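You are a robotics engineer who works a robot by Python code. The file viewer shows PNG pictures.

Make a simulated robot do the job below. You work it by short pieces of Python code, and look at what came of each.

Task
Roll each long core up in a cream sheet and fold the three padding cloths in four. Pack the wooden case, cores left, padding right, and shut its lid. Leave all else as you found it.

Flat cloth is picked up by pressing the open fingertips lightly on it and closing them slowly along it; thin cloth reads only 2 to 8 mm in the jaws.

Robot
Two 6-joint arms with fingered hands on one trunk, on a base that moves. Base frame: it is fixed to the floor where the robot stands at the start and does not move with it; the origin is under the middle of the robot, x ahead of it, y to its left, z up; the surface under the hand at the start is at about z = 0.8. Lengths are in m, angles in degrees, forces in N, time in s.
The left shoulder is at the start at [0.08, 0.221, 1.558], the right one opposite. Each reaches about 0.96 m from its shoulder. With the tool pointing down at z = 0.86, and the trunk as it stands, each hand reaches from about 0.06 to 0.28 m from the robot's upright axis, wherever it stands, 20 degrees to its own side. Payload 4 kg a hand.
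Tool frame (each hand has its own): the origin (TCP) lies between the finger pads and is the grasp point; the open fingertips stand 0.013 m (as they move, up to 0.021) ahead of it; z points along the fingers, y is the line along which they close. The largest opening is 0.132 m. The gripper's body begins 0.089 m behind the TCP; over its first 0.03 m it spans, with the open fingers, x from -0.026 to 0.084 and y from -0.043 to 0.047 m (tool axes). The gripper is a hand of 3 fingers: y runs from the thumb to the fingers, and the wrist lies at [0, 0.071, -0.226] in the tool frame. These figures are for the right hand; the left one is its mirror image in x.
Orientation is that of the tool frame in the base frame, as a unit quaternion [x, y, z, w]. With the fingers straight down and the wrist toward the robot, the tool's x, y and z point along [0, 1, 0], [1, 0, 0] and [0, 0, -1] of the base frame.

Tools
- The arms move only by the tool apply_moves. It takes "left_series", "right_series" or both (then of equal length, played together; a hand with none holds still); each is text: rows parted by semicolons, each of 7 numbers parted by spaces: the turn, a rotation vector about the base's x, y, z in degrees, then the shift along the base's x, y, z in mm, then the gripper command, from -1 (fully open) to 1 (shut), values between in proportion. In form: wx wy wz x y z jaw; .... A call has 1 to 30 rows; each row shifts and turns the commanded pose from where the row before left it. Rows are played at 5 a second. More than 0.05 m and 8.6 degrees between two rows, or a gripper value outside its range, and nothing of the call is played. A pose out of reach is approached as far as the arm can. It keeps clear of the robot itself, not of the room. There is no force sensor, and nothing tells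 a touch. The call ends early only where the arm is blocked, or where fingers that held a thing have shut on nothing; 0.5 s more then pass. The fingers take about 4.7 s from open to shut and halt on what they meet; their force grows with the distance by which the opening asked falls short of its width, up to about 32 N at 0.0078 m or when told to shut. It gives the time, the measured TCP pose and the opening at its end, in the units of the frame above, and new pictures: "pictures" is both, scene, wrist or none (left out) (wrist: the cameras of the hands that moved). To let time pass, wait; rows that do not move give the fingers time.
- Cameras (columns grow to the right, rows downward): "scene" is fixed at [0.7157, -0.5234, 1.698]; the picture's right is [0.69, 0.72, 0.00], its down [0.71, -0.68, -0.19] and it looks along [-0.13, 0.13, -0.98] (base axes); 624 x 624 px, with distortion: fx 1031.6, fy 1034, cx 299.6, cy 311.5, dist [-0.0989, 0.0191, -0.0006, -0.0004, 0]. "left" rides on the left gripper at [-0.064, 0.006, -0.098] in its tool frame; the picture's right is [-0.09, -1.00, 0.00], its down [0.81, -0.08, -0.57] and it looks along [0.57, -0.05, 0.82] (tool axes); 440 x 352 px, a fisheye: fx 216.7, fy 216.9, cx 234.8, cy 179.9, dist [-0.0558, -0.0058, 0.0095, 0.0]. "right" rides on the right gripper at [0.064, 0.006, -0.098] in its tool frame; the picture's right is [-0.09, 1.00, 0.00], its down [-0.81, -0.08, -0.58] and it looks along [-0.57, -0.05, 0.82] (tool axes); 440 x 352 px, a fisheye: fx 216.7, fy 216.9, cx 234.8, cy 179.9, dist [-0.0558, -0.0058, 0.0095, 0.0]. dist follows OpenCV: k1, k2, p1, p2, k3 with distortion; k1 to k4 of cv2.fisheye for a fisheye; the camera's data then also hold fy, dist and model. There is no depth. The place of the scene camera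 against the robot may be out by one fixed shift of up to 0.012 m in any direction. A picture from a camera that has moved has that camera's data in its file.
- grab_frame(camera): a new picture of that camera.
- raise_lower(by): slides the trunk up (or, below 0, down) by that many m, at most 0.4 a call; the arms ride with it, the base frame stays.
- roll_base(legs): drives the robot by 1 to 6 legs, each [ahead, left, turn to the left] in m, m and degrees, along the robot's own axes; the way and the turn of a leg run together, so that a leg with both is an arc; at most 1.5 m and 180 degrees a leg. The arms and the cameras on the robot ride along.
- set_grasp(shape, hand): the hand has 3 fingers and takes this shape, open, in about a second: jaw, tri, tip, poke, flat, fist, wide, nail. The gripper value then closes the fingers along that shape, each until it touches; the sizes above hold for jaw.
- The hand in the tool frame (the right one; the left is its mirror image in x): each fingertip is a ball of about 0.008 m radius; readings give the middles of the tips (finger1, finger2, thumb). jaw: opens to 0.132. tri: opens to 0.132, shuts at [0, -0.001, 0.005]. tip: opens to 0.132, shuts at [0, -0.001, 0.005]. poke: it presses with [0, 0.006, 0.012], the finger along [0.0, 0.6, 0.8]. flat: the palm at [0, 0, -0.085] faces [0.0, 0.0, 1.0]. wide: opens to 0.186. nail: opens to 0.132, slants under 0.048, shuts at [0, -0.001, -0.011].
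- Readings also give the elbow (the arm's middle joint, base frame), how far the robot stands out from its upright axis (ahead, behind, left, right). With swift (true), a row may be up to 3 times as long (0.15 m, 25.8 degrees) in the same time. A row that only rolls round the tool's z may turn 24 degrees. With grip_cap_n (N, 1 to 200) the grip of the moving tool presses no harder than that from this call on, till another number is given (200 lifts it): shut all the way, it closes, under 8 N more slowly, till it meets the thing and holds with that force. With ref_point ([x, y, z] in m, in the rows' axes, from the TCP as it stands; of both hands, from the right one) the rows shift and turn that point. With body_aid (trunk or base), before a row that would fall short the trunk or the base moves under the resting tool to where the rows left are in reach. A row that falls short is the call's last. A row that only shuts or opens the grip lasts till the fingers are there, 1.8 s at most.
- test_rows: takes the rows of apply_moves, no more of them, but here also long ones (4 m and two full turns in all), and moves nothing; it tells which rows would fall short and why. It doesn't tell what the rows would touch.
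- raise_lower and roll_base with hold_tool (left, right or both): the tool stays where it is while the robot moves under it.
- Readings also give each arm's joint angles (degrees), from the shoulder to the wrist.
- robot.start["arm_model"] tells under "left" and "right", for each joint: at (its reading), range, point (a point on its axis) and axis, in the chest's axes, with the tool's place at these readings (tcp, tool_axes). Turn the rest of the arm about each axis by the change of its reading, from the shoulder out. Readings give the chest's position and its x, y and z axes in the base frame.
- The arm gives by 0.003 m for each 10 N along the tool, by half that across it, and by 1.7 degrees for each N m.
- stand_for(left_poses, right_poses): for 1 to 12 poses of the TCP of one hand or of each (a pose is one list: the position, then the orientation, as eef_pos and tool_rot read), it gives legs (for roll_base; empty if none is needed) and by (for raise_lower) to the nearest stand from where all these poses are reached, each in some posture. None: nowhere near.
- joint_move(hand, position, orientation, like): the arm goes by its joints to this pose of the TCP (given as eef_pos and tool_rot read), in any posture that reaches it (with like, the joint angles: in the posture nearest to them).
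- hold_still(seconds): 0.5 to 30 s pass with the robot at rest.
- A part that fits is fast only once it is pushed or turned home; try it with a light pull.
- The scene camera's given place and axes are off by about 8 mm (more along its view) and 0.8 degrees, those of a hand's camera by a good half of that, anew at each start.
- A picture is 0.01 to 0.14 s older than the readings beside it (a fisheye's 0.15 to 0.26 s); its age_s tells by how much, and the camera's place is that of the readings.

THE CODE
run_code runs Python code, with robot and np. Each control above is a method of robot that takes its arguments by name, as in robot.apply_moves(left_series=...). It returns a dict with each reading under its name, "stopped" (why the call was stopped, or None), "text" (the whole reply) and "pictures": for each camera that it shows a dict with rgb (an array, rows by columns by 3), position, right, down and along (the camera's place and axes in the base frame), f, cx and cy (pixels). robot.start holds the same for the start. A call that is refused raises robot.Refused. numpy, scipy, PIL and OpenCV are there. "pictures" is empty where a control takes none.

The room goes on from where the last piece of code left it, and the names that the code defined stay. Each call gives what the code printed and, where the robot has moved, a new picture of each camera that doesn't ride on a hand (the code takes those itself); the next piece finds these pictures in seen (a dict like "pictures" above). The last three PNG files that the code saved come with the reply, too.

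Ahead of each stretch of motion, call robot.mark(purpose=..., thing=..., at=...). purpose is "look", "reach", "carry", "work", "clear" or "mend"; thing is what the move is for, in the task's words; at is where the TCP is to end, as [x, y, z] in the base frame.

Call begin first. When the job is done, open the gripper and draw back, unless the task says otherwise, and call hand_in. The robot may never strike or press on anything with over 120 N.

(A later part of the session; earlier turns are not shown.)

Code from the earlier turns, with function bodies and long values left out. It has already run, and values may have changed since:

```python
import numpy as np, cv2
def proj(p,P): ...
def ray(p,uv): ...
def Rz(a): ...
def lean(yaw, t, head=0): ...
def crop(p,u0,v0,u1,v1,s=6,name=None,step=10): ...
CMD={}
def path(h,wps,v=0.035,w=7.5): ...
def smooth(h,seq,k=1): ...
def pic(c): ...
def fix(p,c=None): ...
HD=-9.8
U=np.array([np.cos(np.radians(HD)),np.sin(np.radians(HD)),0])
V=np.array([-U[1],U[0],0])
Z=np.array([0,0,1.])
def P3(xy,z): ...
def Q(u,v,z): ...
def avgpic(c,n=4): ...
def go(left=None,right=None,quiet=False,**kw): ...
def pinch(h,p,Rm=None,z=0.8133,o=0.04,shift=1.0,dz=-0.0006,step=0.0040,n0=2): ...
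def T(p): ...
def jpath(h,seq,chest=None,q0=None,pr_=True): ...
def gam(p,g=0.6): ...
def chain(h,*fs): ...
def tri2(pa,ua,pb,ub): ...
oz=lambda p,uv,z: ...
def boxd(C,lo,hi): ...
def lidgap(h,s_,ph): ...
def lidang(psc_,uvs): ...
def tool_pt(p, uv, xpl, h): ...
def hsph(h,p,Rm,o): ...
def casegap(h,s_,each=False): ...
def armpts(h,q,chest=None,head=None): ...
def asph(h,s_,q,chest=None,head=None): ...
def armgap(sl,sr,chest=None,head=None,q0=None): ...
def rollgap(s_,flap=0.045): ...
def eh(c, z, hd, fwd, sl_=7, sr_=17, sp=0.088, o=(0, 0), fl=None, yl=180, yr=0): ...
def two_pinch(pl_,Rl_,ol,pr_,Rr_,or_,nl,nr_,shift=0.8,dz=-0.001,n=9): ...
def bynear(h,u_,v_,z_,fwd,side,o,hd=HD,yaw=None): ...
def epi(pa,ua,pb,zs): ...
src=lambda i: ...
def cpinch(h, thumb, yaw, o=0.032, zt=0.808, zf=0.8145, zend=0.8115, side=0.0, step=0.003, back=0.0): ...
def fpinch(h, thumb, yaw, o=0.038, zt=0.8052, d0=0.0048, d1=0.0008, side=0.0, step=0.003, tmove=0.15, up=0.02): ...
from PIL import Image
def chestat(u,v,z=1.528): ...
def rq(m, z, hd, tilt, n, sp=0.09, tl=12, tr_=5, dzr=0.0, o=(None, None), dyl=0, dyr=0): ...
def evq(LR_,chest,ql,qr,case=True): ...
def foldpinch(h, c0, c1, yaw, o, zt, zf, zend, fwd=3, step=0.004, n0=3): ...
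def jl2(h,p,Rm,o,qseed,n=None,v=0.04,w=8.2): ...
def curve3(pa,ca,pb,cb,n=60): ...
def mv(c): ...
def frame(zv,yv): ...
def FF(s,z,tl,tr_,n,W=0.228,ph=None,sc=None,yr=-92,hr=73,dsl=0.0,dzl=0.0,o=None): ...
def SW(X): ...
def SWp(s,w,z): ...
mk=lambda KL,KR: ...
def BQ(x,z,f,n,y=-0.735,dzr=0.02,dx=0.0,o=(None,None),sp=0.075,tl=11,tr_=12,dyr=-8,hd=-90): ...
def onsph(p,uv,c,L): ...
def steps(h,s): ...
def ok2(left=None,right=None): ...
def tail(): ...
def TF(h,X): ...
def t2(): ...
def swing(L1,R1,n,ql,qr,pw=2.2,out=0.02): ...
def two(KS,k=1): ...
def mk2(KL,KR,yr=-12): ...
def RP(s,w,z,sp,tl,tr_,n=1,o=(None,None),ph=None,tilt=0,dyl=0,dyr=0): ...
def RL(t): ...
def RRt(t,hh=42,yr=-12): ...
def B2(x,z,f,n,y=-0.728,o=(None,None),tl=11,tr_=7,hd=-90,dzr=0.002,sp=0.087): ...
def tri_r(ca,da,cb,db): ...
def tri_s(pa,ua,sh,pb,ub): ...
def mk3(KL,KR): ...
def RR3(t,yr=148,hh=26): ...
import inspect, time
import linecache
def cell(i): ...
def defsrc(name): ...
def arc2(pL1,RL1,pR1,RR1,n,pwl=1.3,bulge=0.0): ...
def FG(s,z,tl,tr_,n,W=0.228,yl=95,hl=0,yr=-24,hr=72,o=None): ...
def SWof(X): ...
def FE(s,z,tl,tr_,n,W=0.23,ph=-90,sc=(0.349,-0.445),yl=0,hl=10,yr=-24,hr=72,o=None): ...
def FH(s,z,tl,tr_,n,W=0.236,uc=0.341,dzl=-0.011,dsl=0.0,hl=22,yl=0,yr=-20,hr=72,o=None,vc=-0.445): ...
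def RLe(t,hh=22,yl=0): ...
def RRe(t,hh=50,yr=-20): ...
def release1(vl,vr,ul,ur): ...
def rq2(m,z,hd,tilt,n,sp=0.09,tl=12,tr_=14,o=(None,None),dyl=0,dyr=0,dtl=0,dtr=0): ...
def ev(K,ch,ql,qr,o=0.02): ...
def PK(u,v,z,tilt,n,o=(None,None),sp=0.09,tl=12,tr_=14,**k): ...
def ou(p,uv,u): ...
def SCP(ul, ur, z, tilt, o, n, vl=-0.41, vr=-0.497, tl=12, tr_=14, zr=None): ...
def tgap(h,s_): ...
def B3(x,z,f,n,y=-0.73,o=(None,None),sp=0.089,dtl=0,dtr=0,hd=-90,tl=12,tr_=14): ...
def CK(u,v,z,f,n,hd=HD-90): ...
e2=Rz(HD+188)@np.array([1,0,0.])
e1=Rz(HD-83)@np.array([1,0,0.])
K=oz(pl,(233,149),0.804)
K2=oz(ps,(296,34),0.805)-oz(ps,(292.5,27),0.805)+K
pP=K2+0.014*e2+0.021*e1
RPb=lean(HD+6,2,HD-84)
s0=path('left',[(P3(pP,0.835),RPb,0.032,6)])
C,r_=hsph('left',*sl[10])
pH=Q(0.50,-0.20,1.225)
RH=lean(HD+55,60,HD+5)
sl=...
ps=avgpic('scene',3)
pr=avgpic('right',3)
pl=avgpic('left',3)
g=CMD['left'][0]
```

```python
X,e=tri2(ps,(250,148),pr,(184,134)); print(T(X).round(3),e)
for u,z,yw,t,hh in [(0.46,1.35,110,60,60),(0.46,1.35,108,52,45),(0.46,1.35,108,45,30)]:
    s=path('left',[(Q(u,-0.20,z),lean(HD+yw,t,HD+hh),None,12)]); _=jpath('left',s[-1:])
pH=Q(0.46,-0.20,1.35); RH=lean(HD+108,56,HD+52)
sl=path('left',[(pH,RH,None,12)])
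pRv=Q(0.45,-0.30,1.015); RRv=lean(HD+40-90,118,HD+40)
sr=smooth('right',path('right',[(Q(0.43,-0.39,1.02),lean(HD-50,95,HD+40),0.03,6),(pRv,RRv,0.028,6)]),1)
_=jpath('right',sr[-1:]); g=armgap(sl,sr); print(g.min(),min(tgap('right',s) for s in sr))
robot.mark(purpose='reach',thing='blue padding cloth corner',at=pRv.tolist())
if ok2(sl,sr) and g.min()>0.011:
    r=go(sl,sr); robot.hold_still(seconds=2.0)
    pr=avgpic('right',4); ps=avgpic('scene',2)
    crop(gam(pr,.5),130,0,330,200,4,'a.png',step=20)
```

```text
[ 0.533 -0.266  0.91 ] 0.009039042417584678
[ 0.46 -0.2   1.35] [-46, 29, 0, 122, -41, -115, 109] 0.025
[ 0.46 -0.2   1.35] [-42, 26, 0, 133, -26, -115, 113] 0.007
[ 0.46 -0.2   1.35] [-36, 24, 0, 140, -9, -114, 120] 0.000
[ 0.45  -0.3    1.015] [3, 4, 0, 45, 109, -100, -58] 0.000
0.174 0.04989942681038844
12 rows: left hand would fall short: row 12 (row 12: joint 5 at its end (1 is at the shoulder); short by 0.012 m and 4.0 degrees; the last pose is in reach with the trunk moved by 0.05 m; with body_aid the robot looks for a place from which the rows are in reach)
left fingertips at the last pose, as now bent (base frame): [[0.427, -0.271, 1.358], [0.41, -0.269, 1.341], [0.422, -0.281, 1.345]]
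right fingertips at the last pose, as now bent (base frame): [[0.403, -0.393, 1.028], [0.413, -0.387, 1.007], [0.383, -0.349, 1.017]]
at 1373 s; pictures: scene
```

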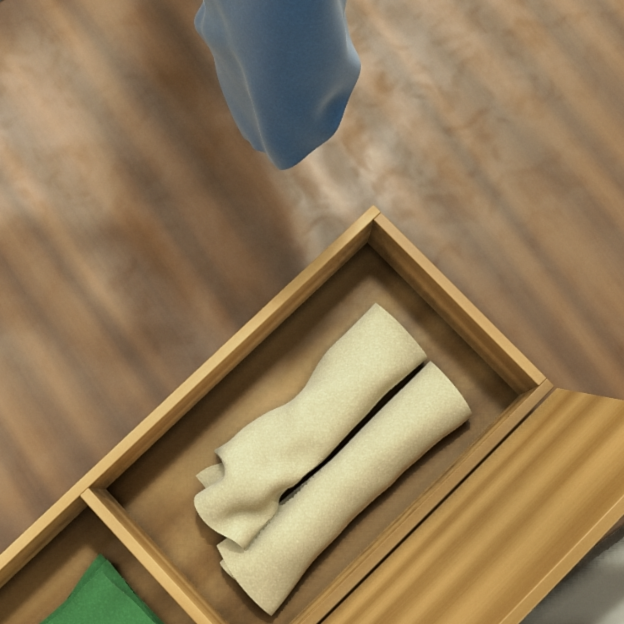

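```python
pH=Q(0.46,-0.20,1.345); RH=lean(HD+112,61,HD+50)
sl=path('left',[(pH,RH,None,12)]); _=jpath('left',sl[-1:])
g=armgap(sl,sr); print(g.min())
if ok2(sl,sr) and g.min()>0.011:
    r=go(sl,sr); robot.hold_still(seconds=2.0)
    pr=avgpic('right',4); ps=avgpic('scene',2)
    crop(gam(pr,.5),130,0,330,200,4,'a.png',step=20)
```

```text
[ 0.46  -0.2    1.345] [-47, 23, 0, 129, -38, -109, 112] 0.000
0.17
12 rows: every row is in reach
left fingertips at the last pose, as now bent (base frame): [[0.426, -0.27, 1.354], [0.411, -0.269, 1.335], [0.422, -0.281, 1.34]]
right fingertips at the last pose, as now bent (base frame): [[0.403, -0.393, 1.028], [0.413, -0.387, 1.007], [0.383, -0.349, 1.017]]
t 1381.6 stopped None base [-0.0819, -0.2379, -9.5] chest z 1.5285
left [ 0.4202 -0.2763  1.3434] err mm [ 1.  -0.9 -1.6] ang 0.4 open 0.0062 q [-47, 22, 0, 130, -38, -110, 112]
right [ 0.3921 -0.3721  1.0146] err mm [-0.3  0.1 -0.4] ang 0.4 open 0.0283 q [2, 3, 0, 48, 110, -100, -57]
at 1387 s; pictures: scene, a.png
```

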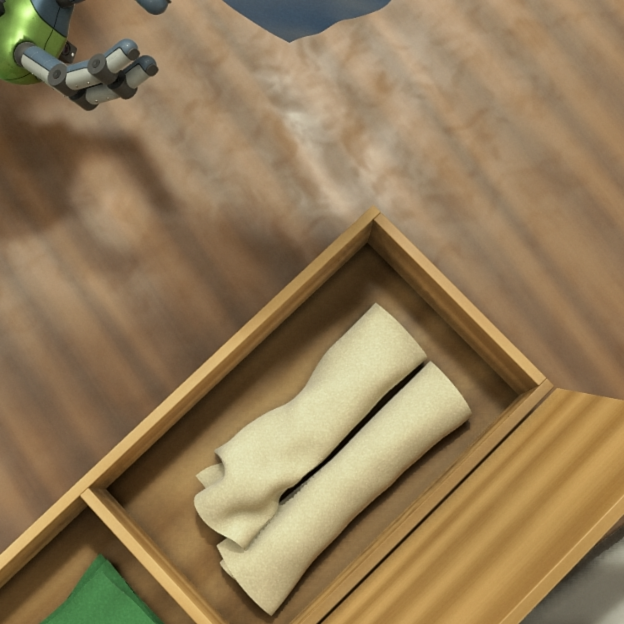

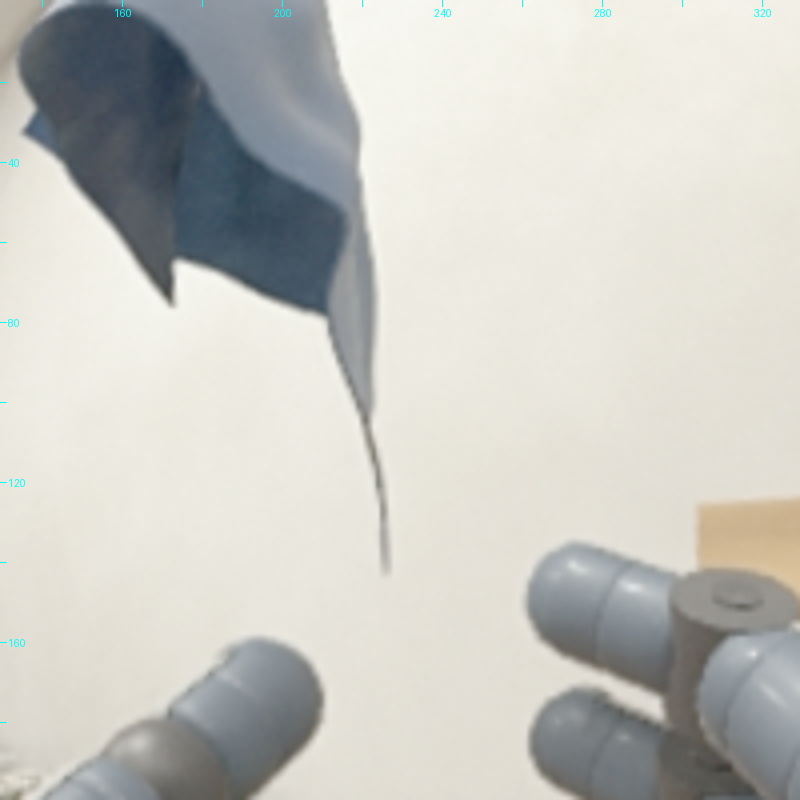

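```python
PRa=pr; c=np.asarray(fix(pr)['position']); d=ray(pr,(226,143))[0]; g=CMD['left'][0]
for t in (0.15,0.17,0.19,0.21,0.24): Y=c+t*d; print('  ',T(Y).round(3),'grip',round(float(np.linalg.norm(Y-g)),3),proj(ps,Y).round(0),TF('right',Y))
p,Rm,_=CMD['right']; RRv=lean(HD+40-90,124,HD+40); pRv=p+Rm@np.array([-0.004,-0.004,0.03])
sr=path('right',[(pRv,RRv,0.026,4)]); _=jpath('right',sr[-1:]); print(tgap('right',sr[-1]))
if ok2(None,sr):
    r=go(None,sr); robot.hold_still(seconds=0.8); pr=avgpic('right',4); crop(gam(pr,.5),170,40,310,210,5,'a.png')
```

```text
[ 0.473 -0.273  1.034] grip 0.32 [187.  17.] [[ 0.     -0.0061  0.0401]]
   [ 0.487 -0.259  1.035] grip 0.317 [215.  22.] [[-0.0084 -0.0076  0.0581]]
   [ 0.502 -0.245  1.036] grip 0.315 [243.  26.] [[-0.0169 -0.0091  0.0762]]
   [ 0.516 -0.231  1.037] grip 0.315 [271.  31.] [[-0.0254 -0.0105  0.0942]]
   [ 0.538 -0.21   1.038] grip 0.317 [313.  38.] [[-0.0381 -0.0127  0.1213]]
[ 0.469 -0.279  1.026] [-3, 13, 0, 30, 113, -103, -69] 0.000
0.04017476032775218
4 rows: every row is in reach
right fingertips at the last pose, as now bent (base frame): [[0.424, -0.375, 1.038], [0.435, -0.368, 1.018], [0.406, -0.333, 1.028]]
t 1393.0 stopped None base [-0.0819, -0.2379, -9.5] chest z 1.5285
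left [ 0.4204 -0.2763  1.3434] err mm [ 1.2 -0.9 -1.6] ang 0.4 open 0.0062 q [-47, 22, 0, 130, -38, -110, 112]
right [ 0.4146 -0.3542  1.0255] err mm [-0.3  0.3 -0.1] ang 0.3 open 0.0266 q [-3, 11, 0, 35, 114, -102, -67]
at 1396 s; pictures: scene, a.png
```

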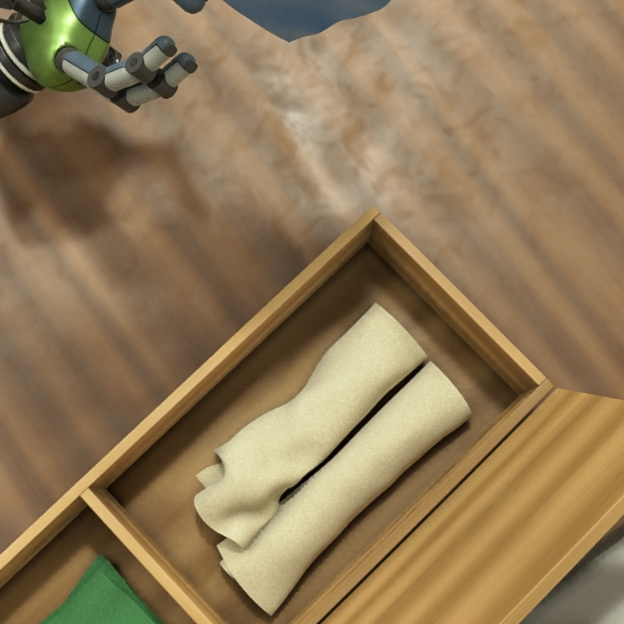

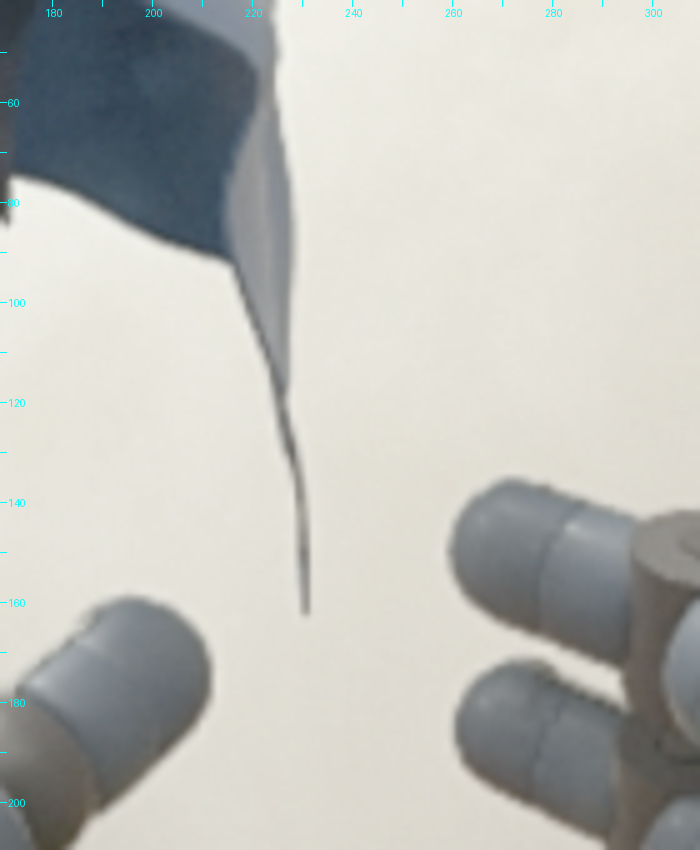

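```python
X,e=tri2(PRa,(226,143),pr,(230.5,162.5)); print(T(X).round(3),e,TF('right',X),(np.asarray(fix(pr)['position'])-np.asarray(fix(PRa)['position'])).round(3))
PRb=pr; g0=CMD['left'][0].copy(); hdv=Rz(HD+40)@np.array([1,0,0.])
p,Rm,_=CMD['right']
sl=path('left',[(g0-0.022*hdv,None,None,6)]); sr=path('right',[(p-0.016*Z-0.004*hdv,None,None,6)])
_=jpath('left',sl[-1:]); _=jpath('right',sr[-1:]); print(tgap('right',sr[-1]))
```

```text
[ 0.546 -0.202  1.039] 0.0003631250400424529 [[-0.0494 -0.0098  0.0973]] [ 0.022  0.017 -0.001]
[ 0.443 -0.214  1.345] [-50, 23, 0, 129, -41, -110, 113] 0.000
[ 0.466 -0.281  1.01 ] [-2, 23, 0, 9, 110, -108, -80] 0.003
0.02417476032775217
at 1396 s; pictures: none, as the robot has not moved
```

```python
ps=avgpic('scene',3); crop(gam(ps,.5),200,0,410,70,5,'c.png',step=20)
X,e=tri2(ps,(290,42),pr,(230.5,162.5)); print(T(X).round(3),e,TF('right',X))
for d_,dz in ((0.05,0.0),(0.07,0.0),(0.07,0.01)):
    for RH in (lean(HD+112,61,HD+50),lean(HD+112,64,HD+50)):
        _=jpath('left',[(g0-d_*hdv+dz*Z,RH,0)])
```

```text
[ 0.527 -0.222  1.036] 0.004138611147177544 [[-0.0359 -0.0061  0.0727]]
[ 0.422 -0.232  1.345] [-54, 23, 0, 129, -44, -112, 115] 0.000
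[ 0.422 -0.232  1.345] [-55, 22, 0, 129, -47, -109, 114] 0.000
[ 0.406 -0.245  1.345] [-57, 23, 0, 129, -46, -112, 116] 0.000
[ 0.406 -0.245  1.345] [-58, 22, 0, 128, -49, -110, 115] 0.000
[ 0.406 -0.245  1.355] [-57, 25, 0, 129, -47, -114, 115] 0.000
[ 0.406 -0.245  1.355] [-58, 23, 0, 128, -49, -111, 114] 0.000
at 1402 s; pictures: c.png
```

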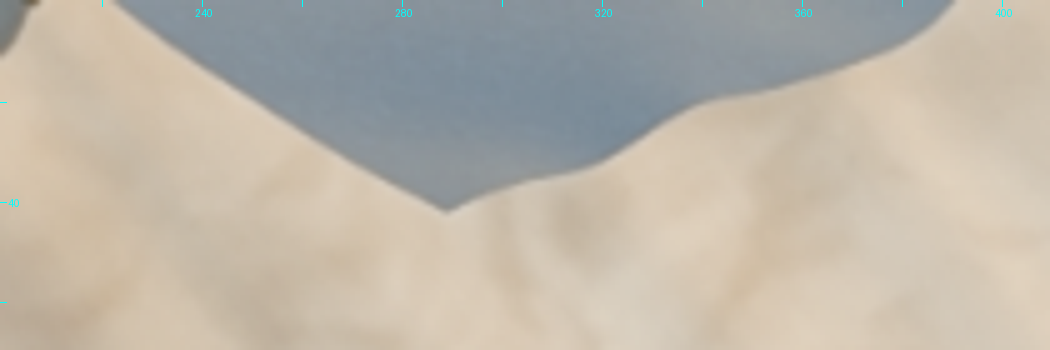

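```python
def ease(h,p1,R1,o1,n):
    p0,R0,o0=CMD[h]; s=path(h,[(p1,R1,o1,n)]); return [(p0+(p1-p0)*(lambda f:f*f*(3-2*f))((i+1)/n),x[1],x[2]) for i,x in enumerate(s)]
p,Rm,_=CMD['right']; dv=Rm@np.array([-0.013,-0.006,0.077]); g0=CMD['left'][0].copy(); PRb=pr
dl=-0.06*hdv; dr=dv+dl-0.022*Rm[:,2]; print(dr.round(3))
sl=ease('left',g0+dl,None,None,10); sr=ease('right',p+dr,None,None,10); _=jpath('right',sr[-1:])
if ok2(sl,sr):
    r=go(sl,sr); robot.hold_still(seconds=1.2); pr=avgpic('right',4); ps=avgpic('scene',2); crop(gam(pr,.5),170,60,310,230,5,'a.png')
```

```text
[-0.009  0.002  0.02 ]
[ 0.46  -0.279  1.046] [-3, 6, 0, 46, 115, -100, -61] 0.000
10 rows: every row is in reach
left fingertips at the last pose, as now bent (base frame): [[0.374, -0.301, 1.354], [0.36, -0.3, 1.335], [0.371, -0.312, 1.34]]
right fingertips at the last pose, as now bent (base frame): [[0.414, -0.372, 1.058], [0.425, -0.366, 1.038], [0.397, -0.332, 1.048]]
t 1409.3 stopped None base [-0.0819, -0.2379, -9.5] chest z 1.5285
left [ 0.3682 -0.3069  1.3437] err mm [ 0.8 -1.3 -1.3] ang 0.4 open 0.0062 q [-56, 23, 0, 130, -45, -112, 115]
right [ 0.4059 -0.3529  1.0453] err mm [ 0.2 -0.  -0.2] ang 0.3 open 0.0266 q [-3, 5, 0, 48, 115, -99, -60]
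at 1414 s; pictures: scene, a.png
```

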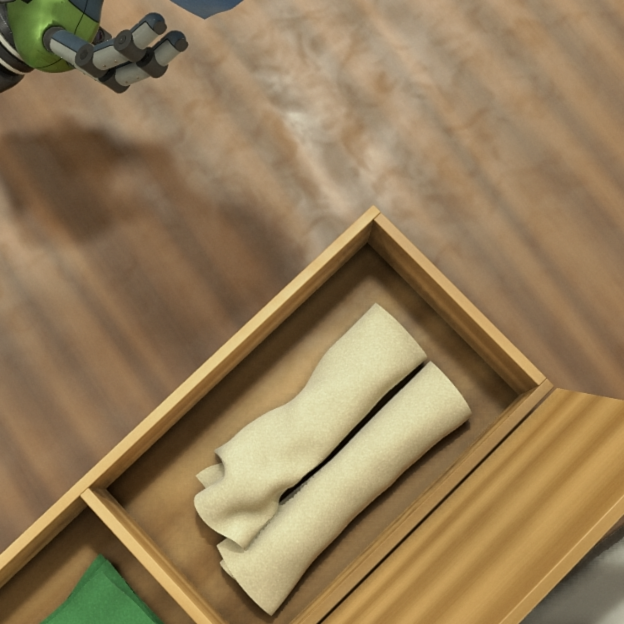

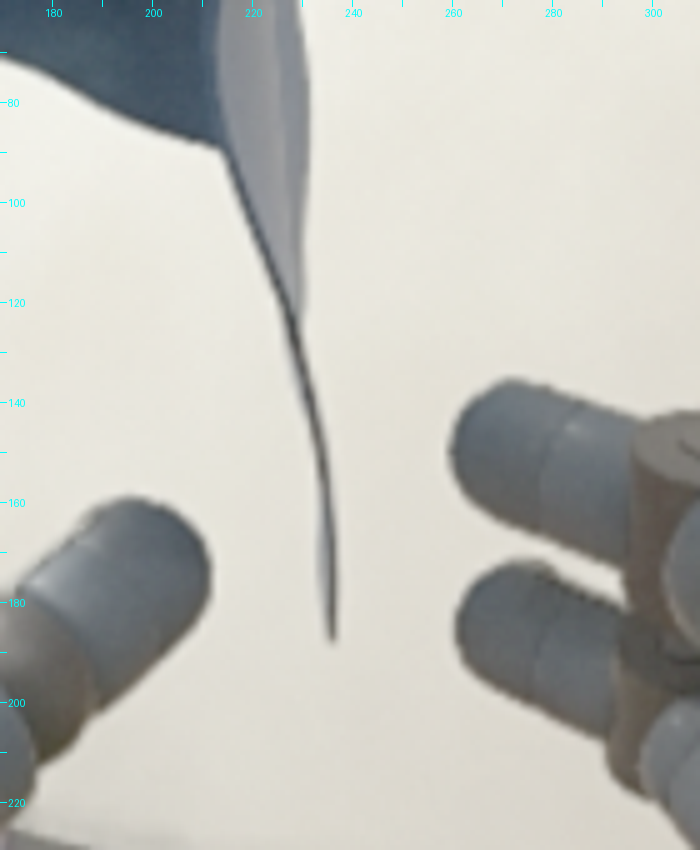

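```python
X,e=tri_s(PRb,(230.5,162.5),CMD['left'][0]-g0,pr,(235.7,188)); t1=TF('right',X)[0]; print(t1,e)
X2,e=tri2(ps,(205,19),pr,(235.7,188)); t2=TF('right',X2)[0]; print(t2,e)
t=(t1+t2)/2
p,Rm,_=CMD['right']; dv=Rm@np.array([t[0]+0.020,t[1],t[2]+0.008]); print(TF('right',p+dv))
if abs(t1[2]-t2[2])<0.015:
    sr=path('right',[(p+dv,None,0.022,4),(None,None,0.0,4),(None,None,None,2)])
    if ok2(None,sr):
        r=go(None,sr); robot.hold_still(seconds=0.5); pr=avgpic('right',3); crop(gam(pr,.5),170,80,310,240,5,'a.png')
```

```text
[-0.0206 -0.0016  0.0156] 0.0005252476730839798
[-0.022   0.      0.0166] 0.0030873035746666363
[[-0.0013 -0.0008  0.0241]]
10 rows: every row is in reach
right fingertips at the last pose, as now bent (base frame): [[0.432, -0.361, 1.07], [0.443, -0.355, 1.05], [0.415, -0.321, 1.06]]
t 1422.2 stopped None base [-0.0819, -0.2379, -9.5] chest z 1.5285
left [ 0.3677 -0.3073  1.3436] err mm [ 0.3 -1.7 -1.4] ang 0.4 open 0.0062 q [-56, 23, 0, 130, -45, -112, 115]
right [ 0.4232 -0.3414  1.0575] err mm [ 0.   0.4 -0.4] ang 0.3 open 0.0046 q [-5, 6, 0, 50, 116, -96, -59]
at 1425 s; pictures: scene, a.png
```

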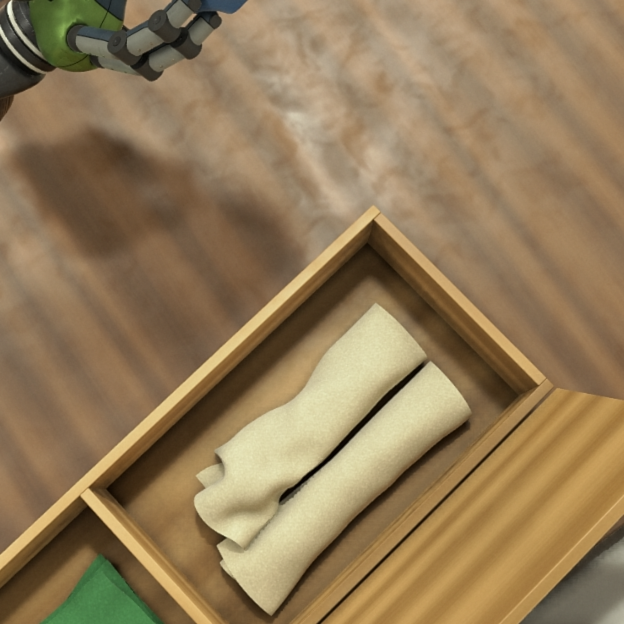

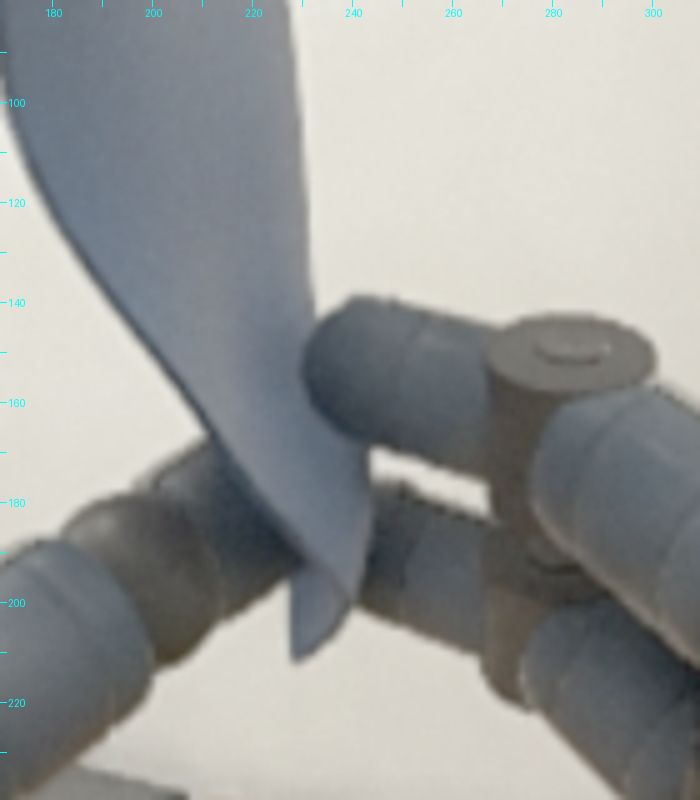

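```python
def arcR(pL1,RL1,pR1,RR1,n,pw=1.3,bulge=0.0):
    pl0,Rl0,_=CMD['left']; pr0,Rr0,_=CMD['right']
    sl0=path('left',[(pL1,RL1,None,n)]); sr0=path('right',[(pR1,RR1,None,n)])
    d0=pl0-pr0; d1=pL1-pR1; sl=[];sr=[]
    for i in range(n):
        f=(i+1)/n; g=f*f*(3-2*f); pR=pr0+(pR1-pr0)*g**pw
        d=d0/np.linalg.norm(d0)*(1-g)+d1/np.linalg.norm(d1)*g+bulge*np.sin(np.pi*f**0.6)*U; d=d/np.linalg.norm(d)*(np.linalg.norm(d0)*(1-g)+np.linalg.norm(d1)*g)
        sl.append((pR+d,sl0[i][1],0.0)); sr.append((pR,sr0[i][1],0.0))
    return sl,sr
pR1=Q(0.505,-0.315,1.21); RR1=lean(HD-55,58,HD-5); pL1=Q(0.49,-0.075,1.12); RL1=lean(HD+62,58,HD-26)
sl,sr=arcR(pL1,RL1,pR1,RR1,20,bulge=0.2)
sv={h:list(CMD[h]) for h in CMD}; CMD['left']=list(sl[-1])
s2=smooth('left',path('left',[(pL1-0.025*V-0.02*Z,None,0.0,2),(pL1-0.03*V-0.035*Z,None,0.035,4),(pL1-0.03*U-0.005*V-0.06*Z,lean(HD+54,68,HD-36),0.04,3),(Q(0.43,-0.13,1.02),lean(HD+44,79,HD-46),0.03,5)]),1)
for h in sv: CMD[h]=sv[h]
SL=sl+s2; SR=sr+[sr[-1]]*len(s2)
_=jpath('left',SL[::4]); _=jpath('right',sr[::4]+sr[-1:]); g=armgap(SL,SR); print(g.min(),np.linalg.norm(pL1-pR1))
robot.mark(purpose='work',thing='blue padding cloth',at=pR1.tolist())
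if ok2(SL[:20],SR[:20]) and g.min()>0.012 and max(e for q,e in jpath('left',SL,pr_=False))<0.002:
    r=go(SL,SR); robot.hold_still(seconds=2.5)
    pl=avgpic('left',3); pr=avgpic('right',2); ps=avgpic('scene',2)
    Image.fromarray(np.hstack([gam(pl)['rgb'],gam(pr)['rgb']])).resize((1760,704),Image.LANCZOS).save('b.png')
```

```text
[ 0.443 -0.236  1.349] [-52, 24, 0, 129, -39, -110, 113] 0.000
[ 0.482 -0.189  1.349] [-37, 20, 0, 138, -16, -107, 105] 0.000
[ 0.504 -0.076  1.296] [-7, 6, 0, 144, 21, -99, 90] 0.000
[ 0.506 -0.03   1.166] [12, -8, 0, 130, 47, -86, 60] 0.000
[ 0.5   -0.063  1.122] [15, -8, 0, 122, 58, -90, 46] 0.000
[ 0.49  -0.087  1.11 ] [15, -7, 0, 117, 65, -96, 40] 0.000
[ 0.49  -0.104  1.089] [13, -9, 0, 115, 64, -92, 38] 0.000
[ 0.461 -0.085  1.06 ] [23, -9, 0, 104, 74, -102, 16] 0.000
[ 0.436 -0.12   1.028] [21, -10, 0, 94, 78, -104, 0] 0.000
[ 0.475 -0.265  1.058] [-5, 3, 0, 56, 115, -92, -55] 0.000
[ 0.478 -0.269  1.072] [-4, -10, 0, 83, 105, -72, -34] 0.000
[ 0.485 -0.281  1.108] [-6, -16, 0, 106, 82, -59, -6] 0.000
[ 0.495 -0.297  1.157] [-9, -16, 0, 124, 52, -62, 30] 0.000
[ 0.503 -0.311  1.198] [-15, -7, 0, 133, 27, -81, 57] 0.000
[ 0.505 -0.315  1.21 ] [-21, 1, 0, 133, 15, -96, 67] 0.000
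0.146 0.2567586415293553
20 rows: every row is in reach
left fingertips at the last pose, as now bent (base frame): [[0.481, -0.159, 1.127], [0.47, -0.152, 1.107], [0.467, -0.164, 1.118]]
right fingertips at the last pose, as now bent (base frame): [[0.454, -0.396, 1.219], [0.441, -0.407, 1.203], [0.444, -0.392, 1.206]]
t 1434.3 stopped None base [-0.0819, -0.2379, -9.5] chest z 1.5285
left [ 0.4016 -0.2031  1.0179] err mm [ 0.  -1.8 -2.1] ang 0.2 open 0.0308 q [20, -10, 0, 91, 79, -105, -5]
right [ 0.4441 -0.3961  1.2099] err mm [ 0.1  0.3 -0.1] ang 0.6 open 0.0043 q [-22, 1, 0, 134, 14, -96, 68]
at 1441 s; pictures: scene, b.png
```

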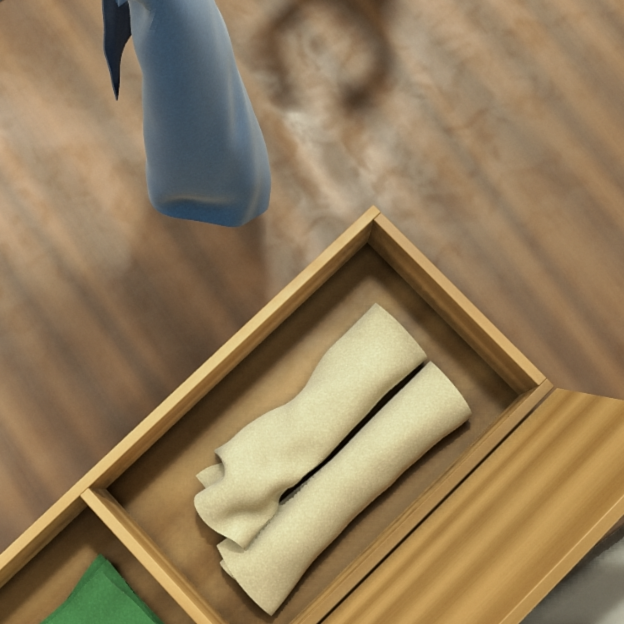

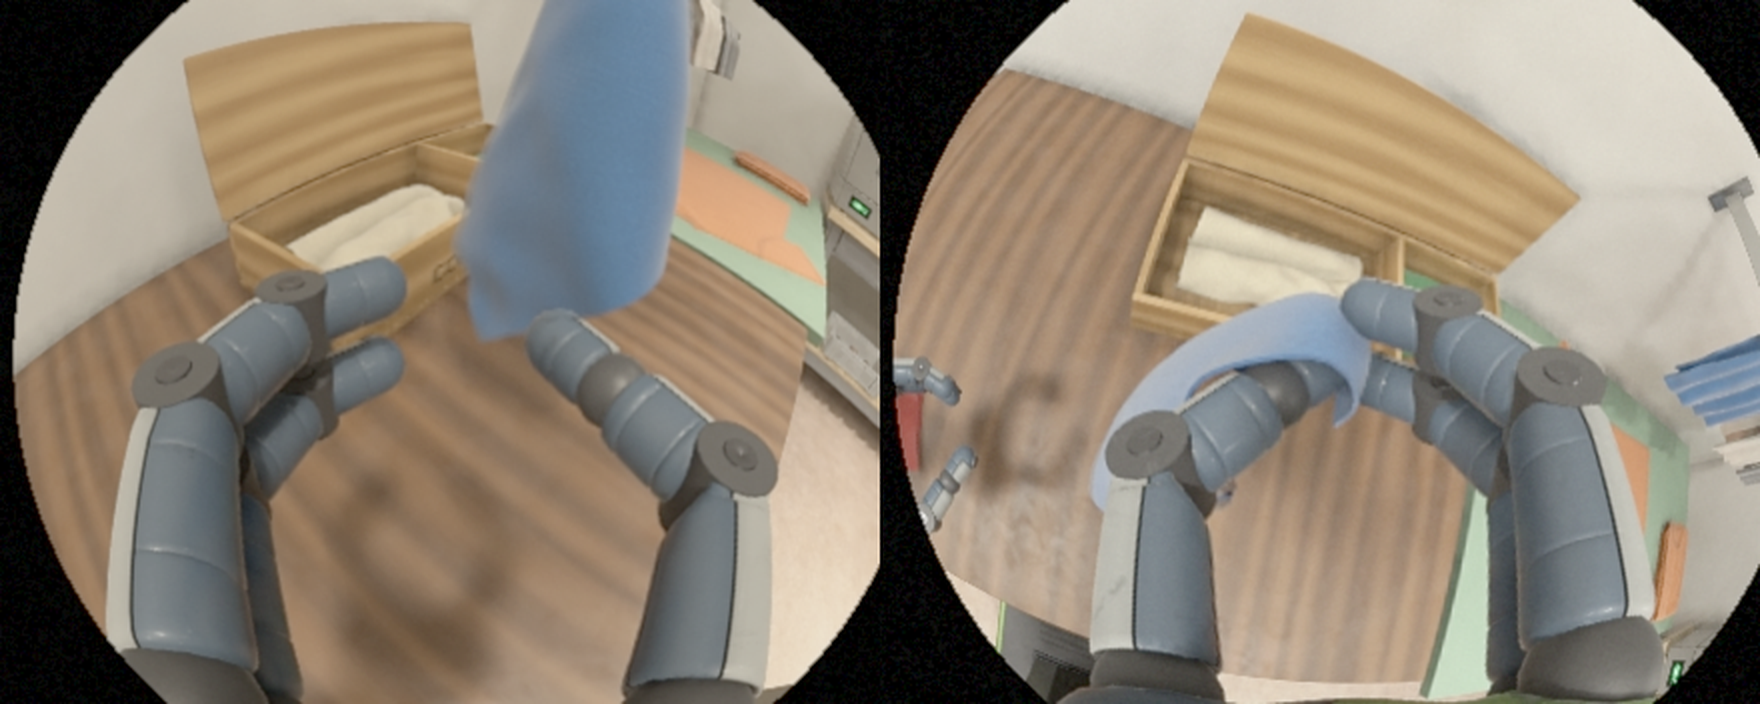

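```python
hits=[i for i in range(300,500) if 'code%d'%i in linecache.cache and len(linecache.cache['code%d'%i])>2 and 'HD+82' in cell(i)]
print(hits)
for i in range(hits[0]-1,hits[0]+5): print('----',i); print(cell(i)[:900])
ps=avgpic('scene',3); crop(gam(ps,.45),80,0,290,240,4,'c.png',step=20)
```

```text
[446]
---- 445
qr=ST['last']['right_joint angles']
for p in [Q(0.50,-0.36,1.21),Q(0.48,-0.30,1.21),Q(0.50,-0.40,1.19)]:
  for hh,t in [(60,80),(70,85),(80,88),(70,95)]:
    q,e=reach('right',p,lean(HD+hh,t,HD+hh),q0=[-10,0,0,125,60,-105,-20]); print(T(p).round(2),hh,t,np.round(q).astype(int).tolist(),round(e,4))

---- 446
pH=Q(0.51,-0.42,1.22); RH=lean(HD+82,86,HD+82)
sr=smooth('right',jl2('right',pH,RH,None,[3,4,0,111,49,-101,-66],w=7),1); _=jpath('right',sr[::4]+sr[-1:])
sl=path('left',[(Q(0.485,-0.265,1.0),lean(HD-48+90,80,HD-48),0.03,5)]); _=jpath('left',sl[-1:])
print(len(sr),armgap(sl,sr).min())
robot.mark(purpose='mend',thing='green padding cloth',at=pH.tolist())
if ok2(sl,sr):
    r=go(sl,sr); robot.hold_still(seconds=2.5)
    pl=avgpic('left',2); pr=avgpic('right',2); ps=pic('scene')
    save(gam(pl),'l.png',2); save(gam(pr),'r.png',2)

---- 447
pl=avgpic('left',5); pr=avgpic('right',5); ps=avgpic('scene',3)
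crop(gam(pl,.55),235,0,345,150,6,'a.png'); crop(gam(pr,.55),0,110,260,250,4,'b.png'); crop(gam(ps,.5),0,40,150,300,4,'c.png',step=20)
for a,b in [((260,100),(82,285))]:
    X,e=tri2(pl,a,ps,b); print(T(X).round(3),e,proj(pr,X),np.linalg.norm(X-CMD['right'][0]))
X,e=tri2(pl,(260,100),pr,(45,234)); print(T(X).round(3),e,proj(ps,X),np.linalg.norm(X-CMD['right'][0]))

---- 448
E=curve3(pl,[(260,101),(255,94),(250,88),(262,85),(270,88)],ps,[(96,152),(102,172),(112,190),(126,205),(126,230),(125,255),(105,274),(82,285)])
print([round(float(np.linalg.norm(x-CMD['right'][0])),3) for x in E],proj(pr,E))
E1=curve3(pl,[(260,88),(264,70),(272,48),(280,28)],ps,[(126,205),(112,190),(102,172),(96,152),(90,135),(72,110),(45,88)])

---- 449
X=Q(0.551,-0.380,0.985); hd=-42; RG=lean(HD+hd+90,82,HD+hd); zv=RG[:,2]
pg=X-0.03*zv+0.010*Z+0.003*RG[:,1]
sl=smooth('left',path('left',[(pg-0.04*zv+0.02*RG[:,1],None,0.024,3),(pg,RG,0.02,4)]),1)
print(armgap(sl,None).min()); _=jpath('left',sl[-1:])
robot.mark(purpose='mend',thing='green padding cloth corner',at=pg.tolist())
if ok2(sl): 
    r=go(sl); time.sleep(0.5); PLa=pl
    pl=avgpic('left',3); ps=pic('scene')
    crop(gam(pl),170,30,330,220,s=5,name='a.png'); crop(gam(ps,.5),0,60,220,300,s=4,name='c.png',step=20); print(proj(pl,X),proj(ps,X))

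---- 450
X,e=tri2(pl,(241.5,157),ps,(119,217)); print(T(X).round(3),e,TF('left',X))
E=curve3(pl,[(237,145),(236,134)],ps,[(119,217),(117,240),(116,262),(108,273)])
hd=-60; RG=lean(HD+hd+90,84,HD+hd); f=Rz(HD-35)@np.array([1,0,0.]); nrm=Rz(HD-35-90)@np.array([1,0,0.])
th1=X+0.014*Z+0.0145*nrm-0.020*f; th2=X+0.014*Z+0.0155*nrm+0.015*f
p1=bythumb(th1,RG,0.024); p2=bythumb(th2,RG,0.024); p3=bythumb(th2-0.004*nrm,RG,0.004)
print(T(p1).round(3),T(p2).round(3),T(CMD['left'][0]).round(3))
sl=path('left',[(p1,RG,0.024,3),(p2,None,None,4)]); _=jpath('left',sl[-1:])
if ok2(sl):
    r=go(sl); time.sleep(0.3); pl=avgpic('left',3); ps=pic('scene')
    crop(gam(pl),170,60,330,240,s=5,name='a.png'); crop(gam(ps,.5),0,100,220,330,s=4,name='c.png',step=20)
at 1441 s; pictures: c.png
```

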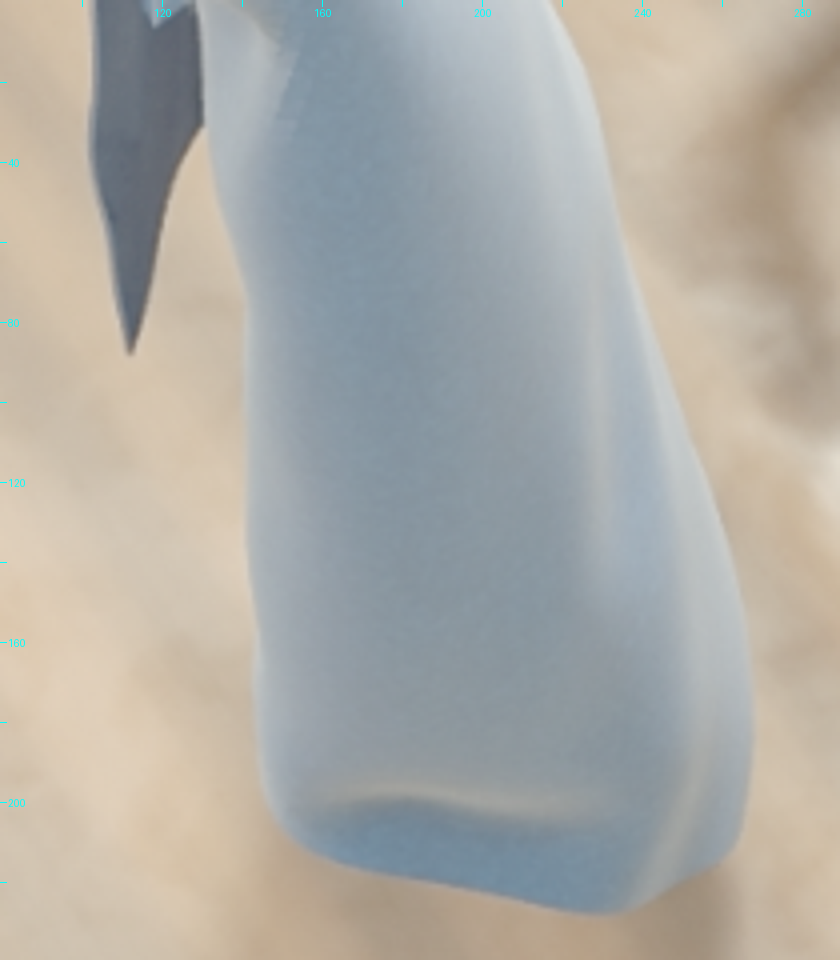

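```python
pH=Q(0.49,-0.29,1.21); RH=lean(HD+85,86,HD+85)
sr=smooth('right',jl2('right',pH,RH,None,[3,4,0,111,49,-101,-66],w=7),1); _=jpath('right',sr[::4]+sr[-1:])
sl=path('left',[(Q(0.43,-0.105,1.01),lean(HD-50+90,80,HD-50),0.03,8)]); _=jpath('left',sl[-1:])
g=armgap(sl,sr); print(len(sr),g.min())
robot.mark(purpose='work',thing='blue padding cloth',at=pH.tolist())
if ok2(sl,sr) and g.min()>0.012:
    r=go(sl,sr); robot.hold_still(seconds=3.0)
    pl=avgpic('left',3); pr=avgpic('right',2); ps=avgpic('scene',2)
    Image.fromarray(np.hstack([gam(pl)['rgb'],gam(pr)['rgb']])).resize((1760,704),Image.LANCZOS).save('b.png')
```

```text
[ 0.514 -0.311  1.208] [-19, 2, 0, 132, 17, -97, 60] 0.000
[ 0.54  -0.29   1.202] [-14, 4, 0, 126, 25, -100, 29] 0.000
[ 0.544 -0.272  1.199] [-8, 6, 0, 120, 32, -103, -1] 0.000
[ 0.529 -0.267  1.201] [-2, 9, 0, 114, 40, -106, -31] 0.000
[ 0.499 -0.283  1.208] [4, 11, 0, 107, 48, -108, -62] 0.000
[ 0.49 -0.29  1.21] [6, 12, 0, 106, 50, -109, -69] 0.000
[ 0.43  -0.105  1.01 ] [24, -5, 0, 84, 77, -113, -9] 0.000
18 0.22
18 rows: every row is in reach
left fingertips at the last pose, as now bent (base frame): [[0.429, -0.173, 1.02], [0.427, -0.169, 0.996], [0.387, -0.194, 1.008]]
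right fingertips at the last pose, as now bent (base frame): [[0.423, -0.363, 1.214], [0.446, -0.369, 1.214], [0.434, -0.368, 1.204]]
t 1445.7 stopped None base [-0.0819, -0.2379, -9.5] chest z 1.5285
left [ 0.4058 -0.1783  1.0087] err mm [-0.1 -1.6 -1.3] ang 0.3 open 0.0308 q [25, -6, 0, 85, 77, -113, -9]
right [ 0.4338 -0.3689  1.2095] err mm [ 0.3  0.3 -0.5] ang 0.5 open 0.0042 q [5, 11, 0, 107, 50, -109, -69]
at 1449 s; pictures: scene, b.png
```

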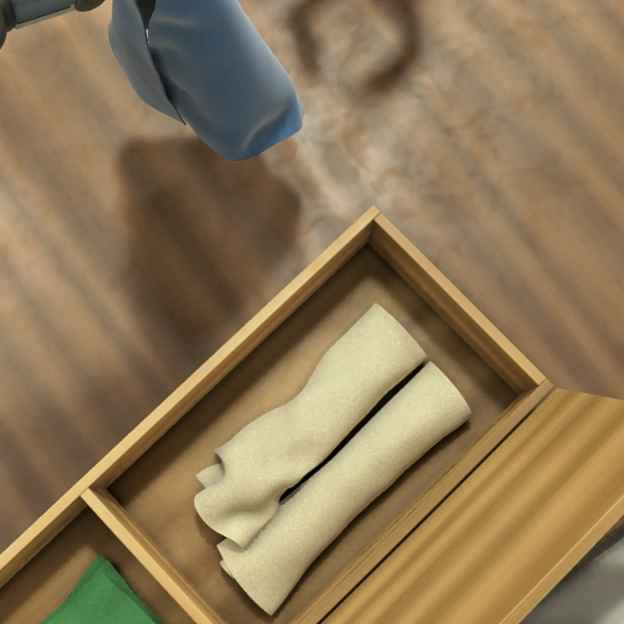

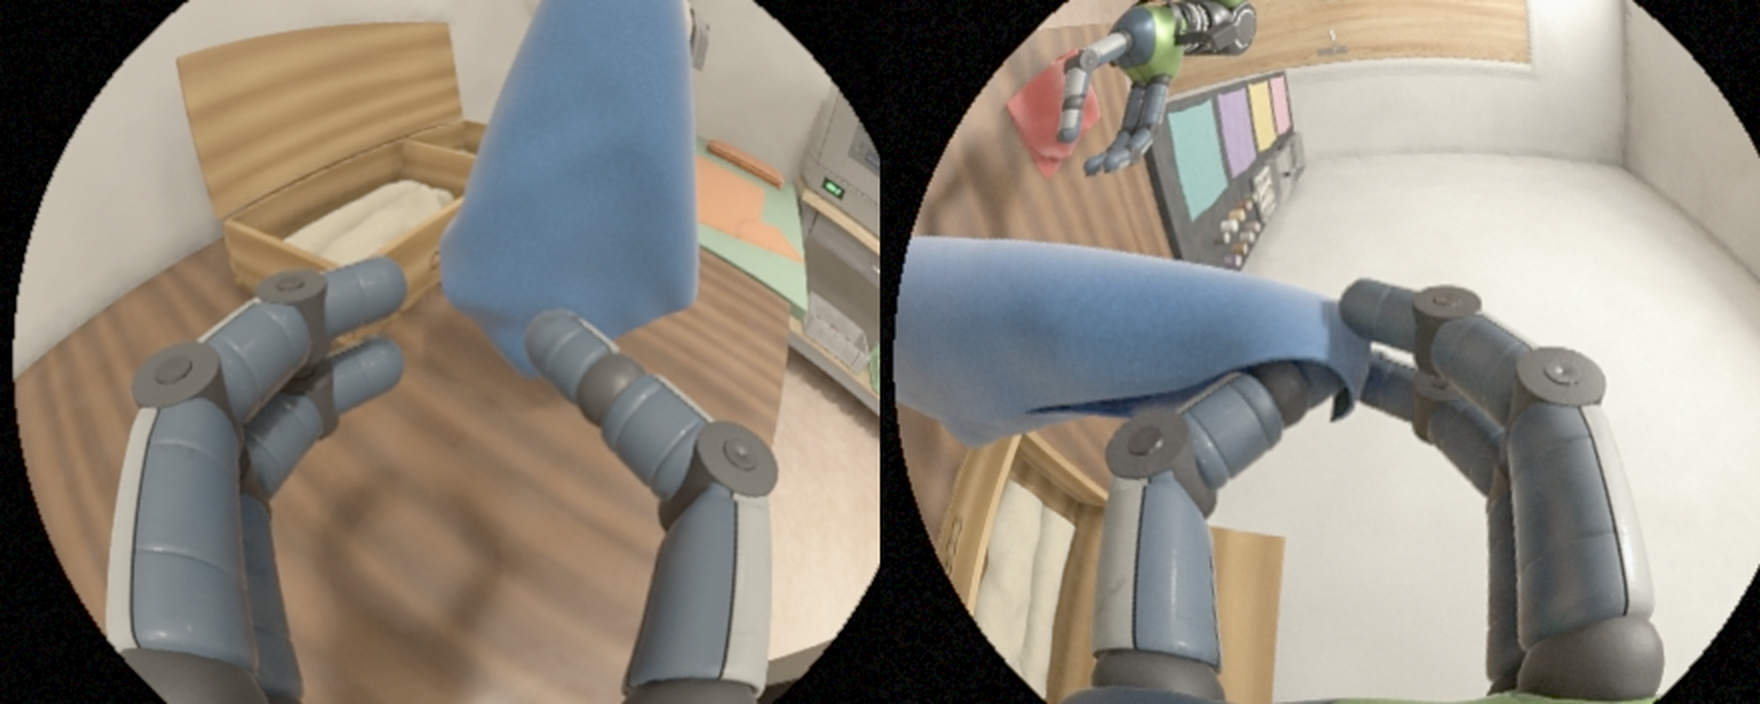

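```python
pH=Q(0.515,-0.22,1.215); RH=lean(HD-125,38,HD-35)
sr=smooth('right',path('right',[(Q(0.52,-0.28,1.21),lean(HD+15,72,HD+40),None,10),(Q(0.515,-0.26,1.21),lean(HD-55,56,HD-3),None,10),(pH,RH,None,11)]),1); _=jpath('right',sr[::5]+sr[-1:])
sl=path('left',[(Q(0.415,-0.075,1.01),lean(HD-25+90,80,HD-25),0.03,10)]); _=jpath('left',sl[-1:])
g=armgap(sl,sr); print(len(sr),g.min(),steps('right',sr))
robot.mark(purpose='work',thing='blue padding cloth',at=pH.tolist())
if ok2(sl,sr[:30]) and g.min()>0.012:
    r=go(sl,sr); robot.hold_still(seconds=3.0)
    pl=avgpic('left',3); pr=avgpic('right',2); ps=avgpic('scene',2)
    Image.fromarray(np.hstack([gam(pl)['rgb'],gam(pr)['rgb']])).resize((1760,704),Image.LANCZOS).save('b.png')
```

```text
[ 0.493 -0.289  1.21 ] [5, 10, 0, 108, 49, -108, -63] 0.000
[ 0.508 -0.284  1.21 ] [1, 4, 0, 119, 42, -105, -31] 0.000
[ 0.52  -0.278  1.21 ] [-8, 3, 0, 126, 32, -103, 4] 0.000
[ 0.517 -0.268  1.21 ] [-19, 2, 0, 130, 23, -96, 43] 0.000
[ 0.515 -0.256  1.21 ] [-29, 7, 0, 128, 11, -93, 79] 0.000
[ 0.515 -0.238  1.213] [-36, 11, 0, 123, -2, -85, 113] 0.000
[ 0.515 -0.22   1.215] [-40, 17, 0, 117, -17, -83, 145] 0.000
[ 0.515 -0.22   1.215] [-40, 17, 0, 117, -17, -83, 145] 0.000
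[ 0.415 -0.075  1.01 ] [28, -20, 0, 97, 82, -92, -7] 0.000
31 0.22 (np.float64(0.0036646626128630155), np.float64(6.172533895785647))
30 rows: every row is in reach
left fingertips at the last pose, as now bent (base frame): [[0.415, -0.131, 1.02], [0.411, -0.129, 0.996], [0.386, -0.168, 1.008]]
right fingertips at the last pose, as now bent (base frame): [[0.475, -0.318, 1.22], [0.461, -0.307, 1.205], [0.473, -0.304, 1.213]]
t 1457.3 stopped None base [-0.0819, -0.2379, -9.5] chest z 1.5285
left [ 0.3963 -0.1456  1.0083] err mm [ 0.1 -1.1 -1.7] ang 0.4 open 0.0308 q [29, -20, 0, 97, 81, -93, -7]
right [ 0.4706 -0.3039  1.2148] err mm [ 0.6  0.5 -0.2] ang 0.3 open 0.0038 q [-41, 17, 0, 117, -18, -84, 145]
at 1461 s; pictures: scene, b.png
```

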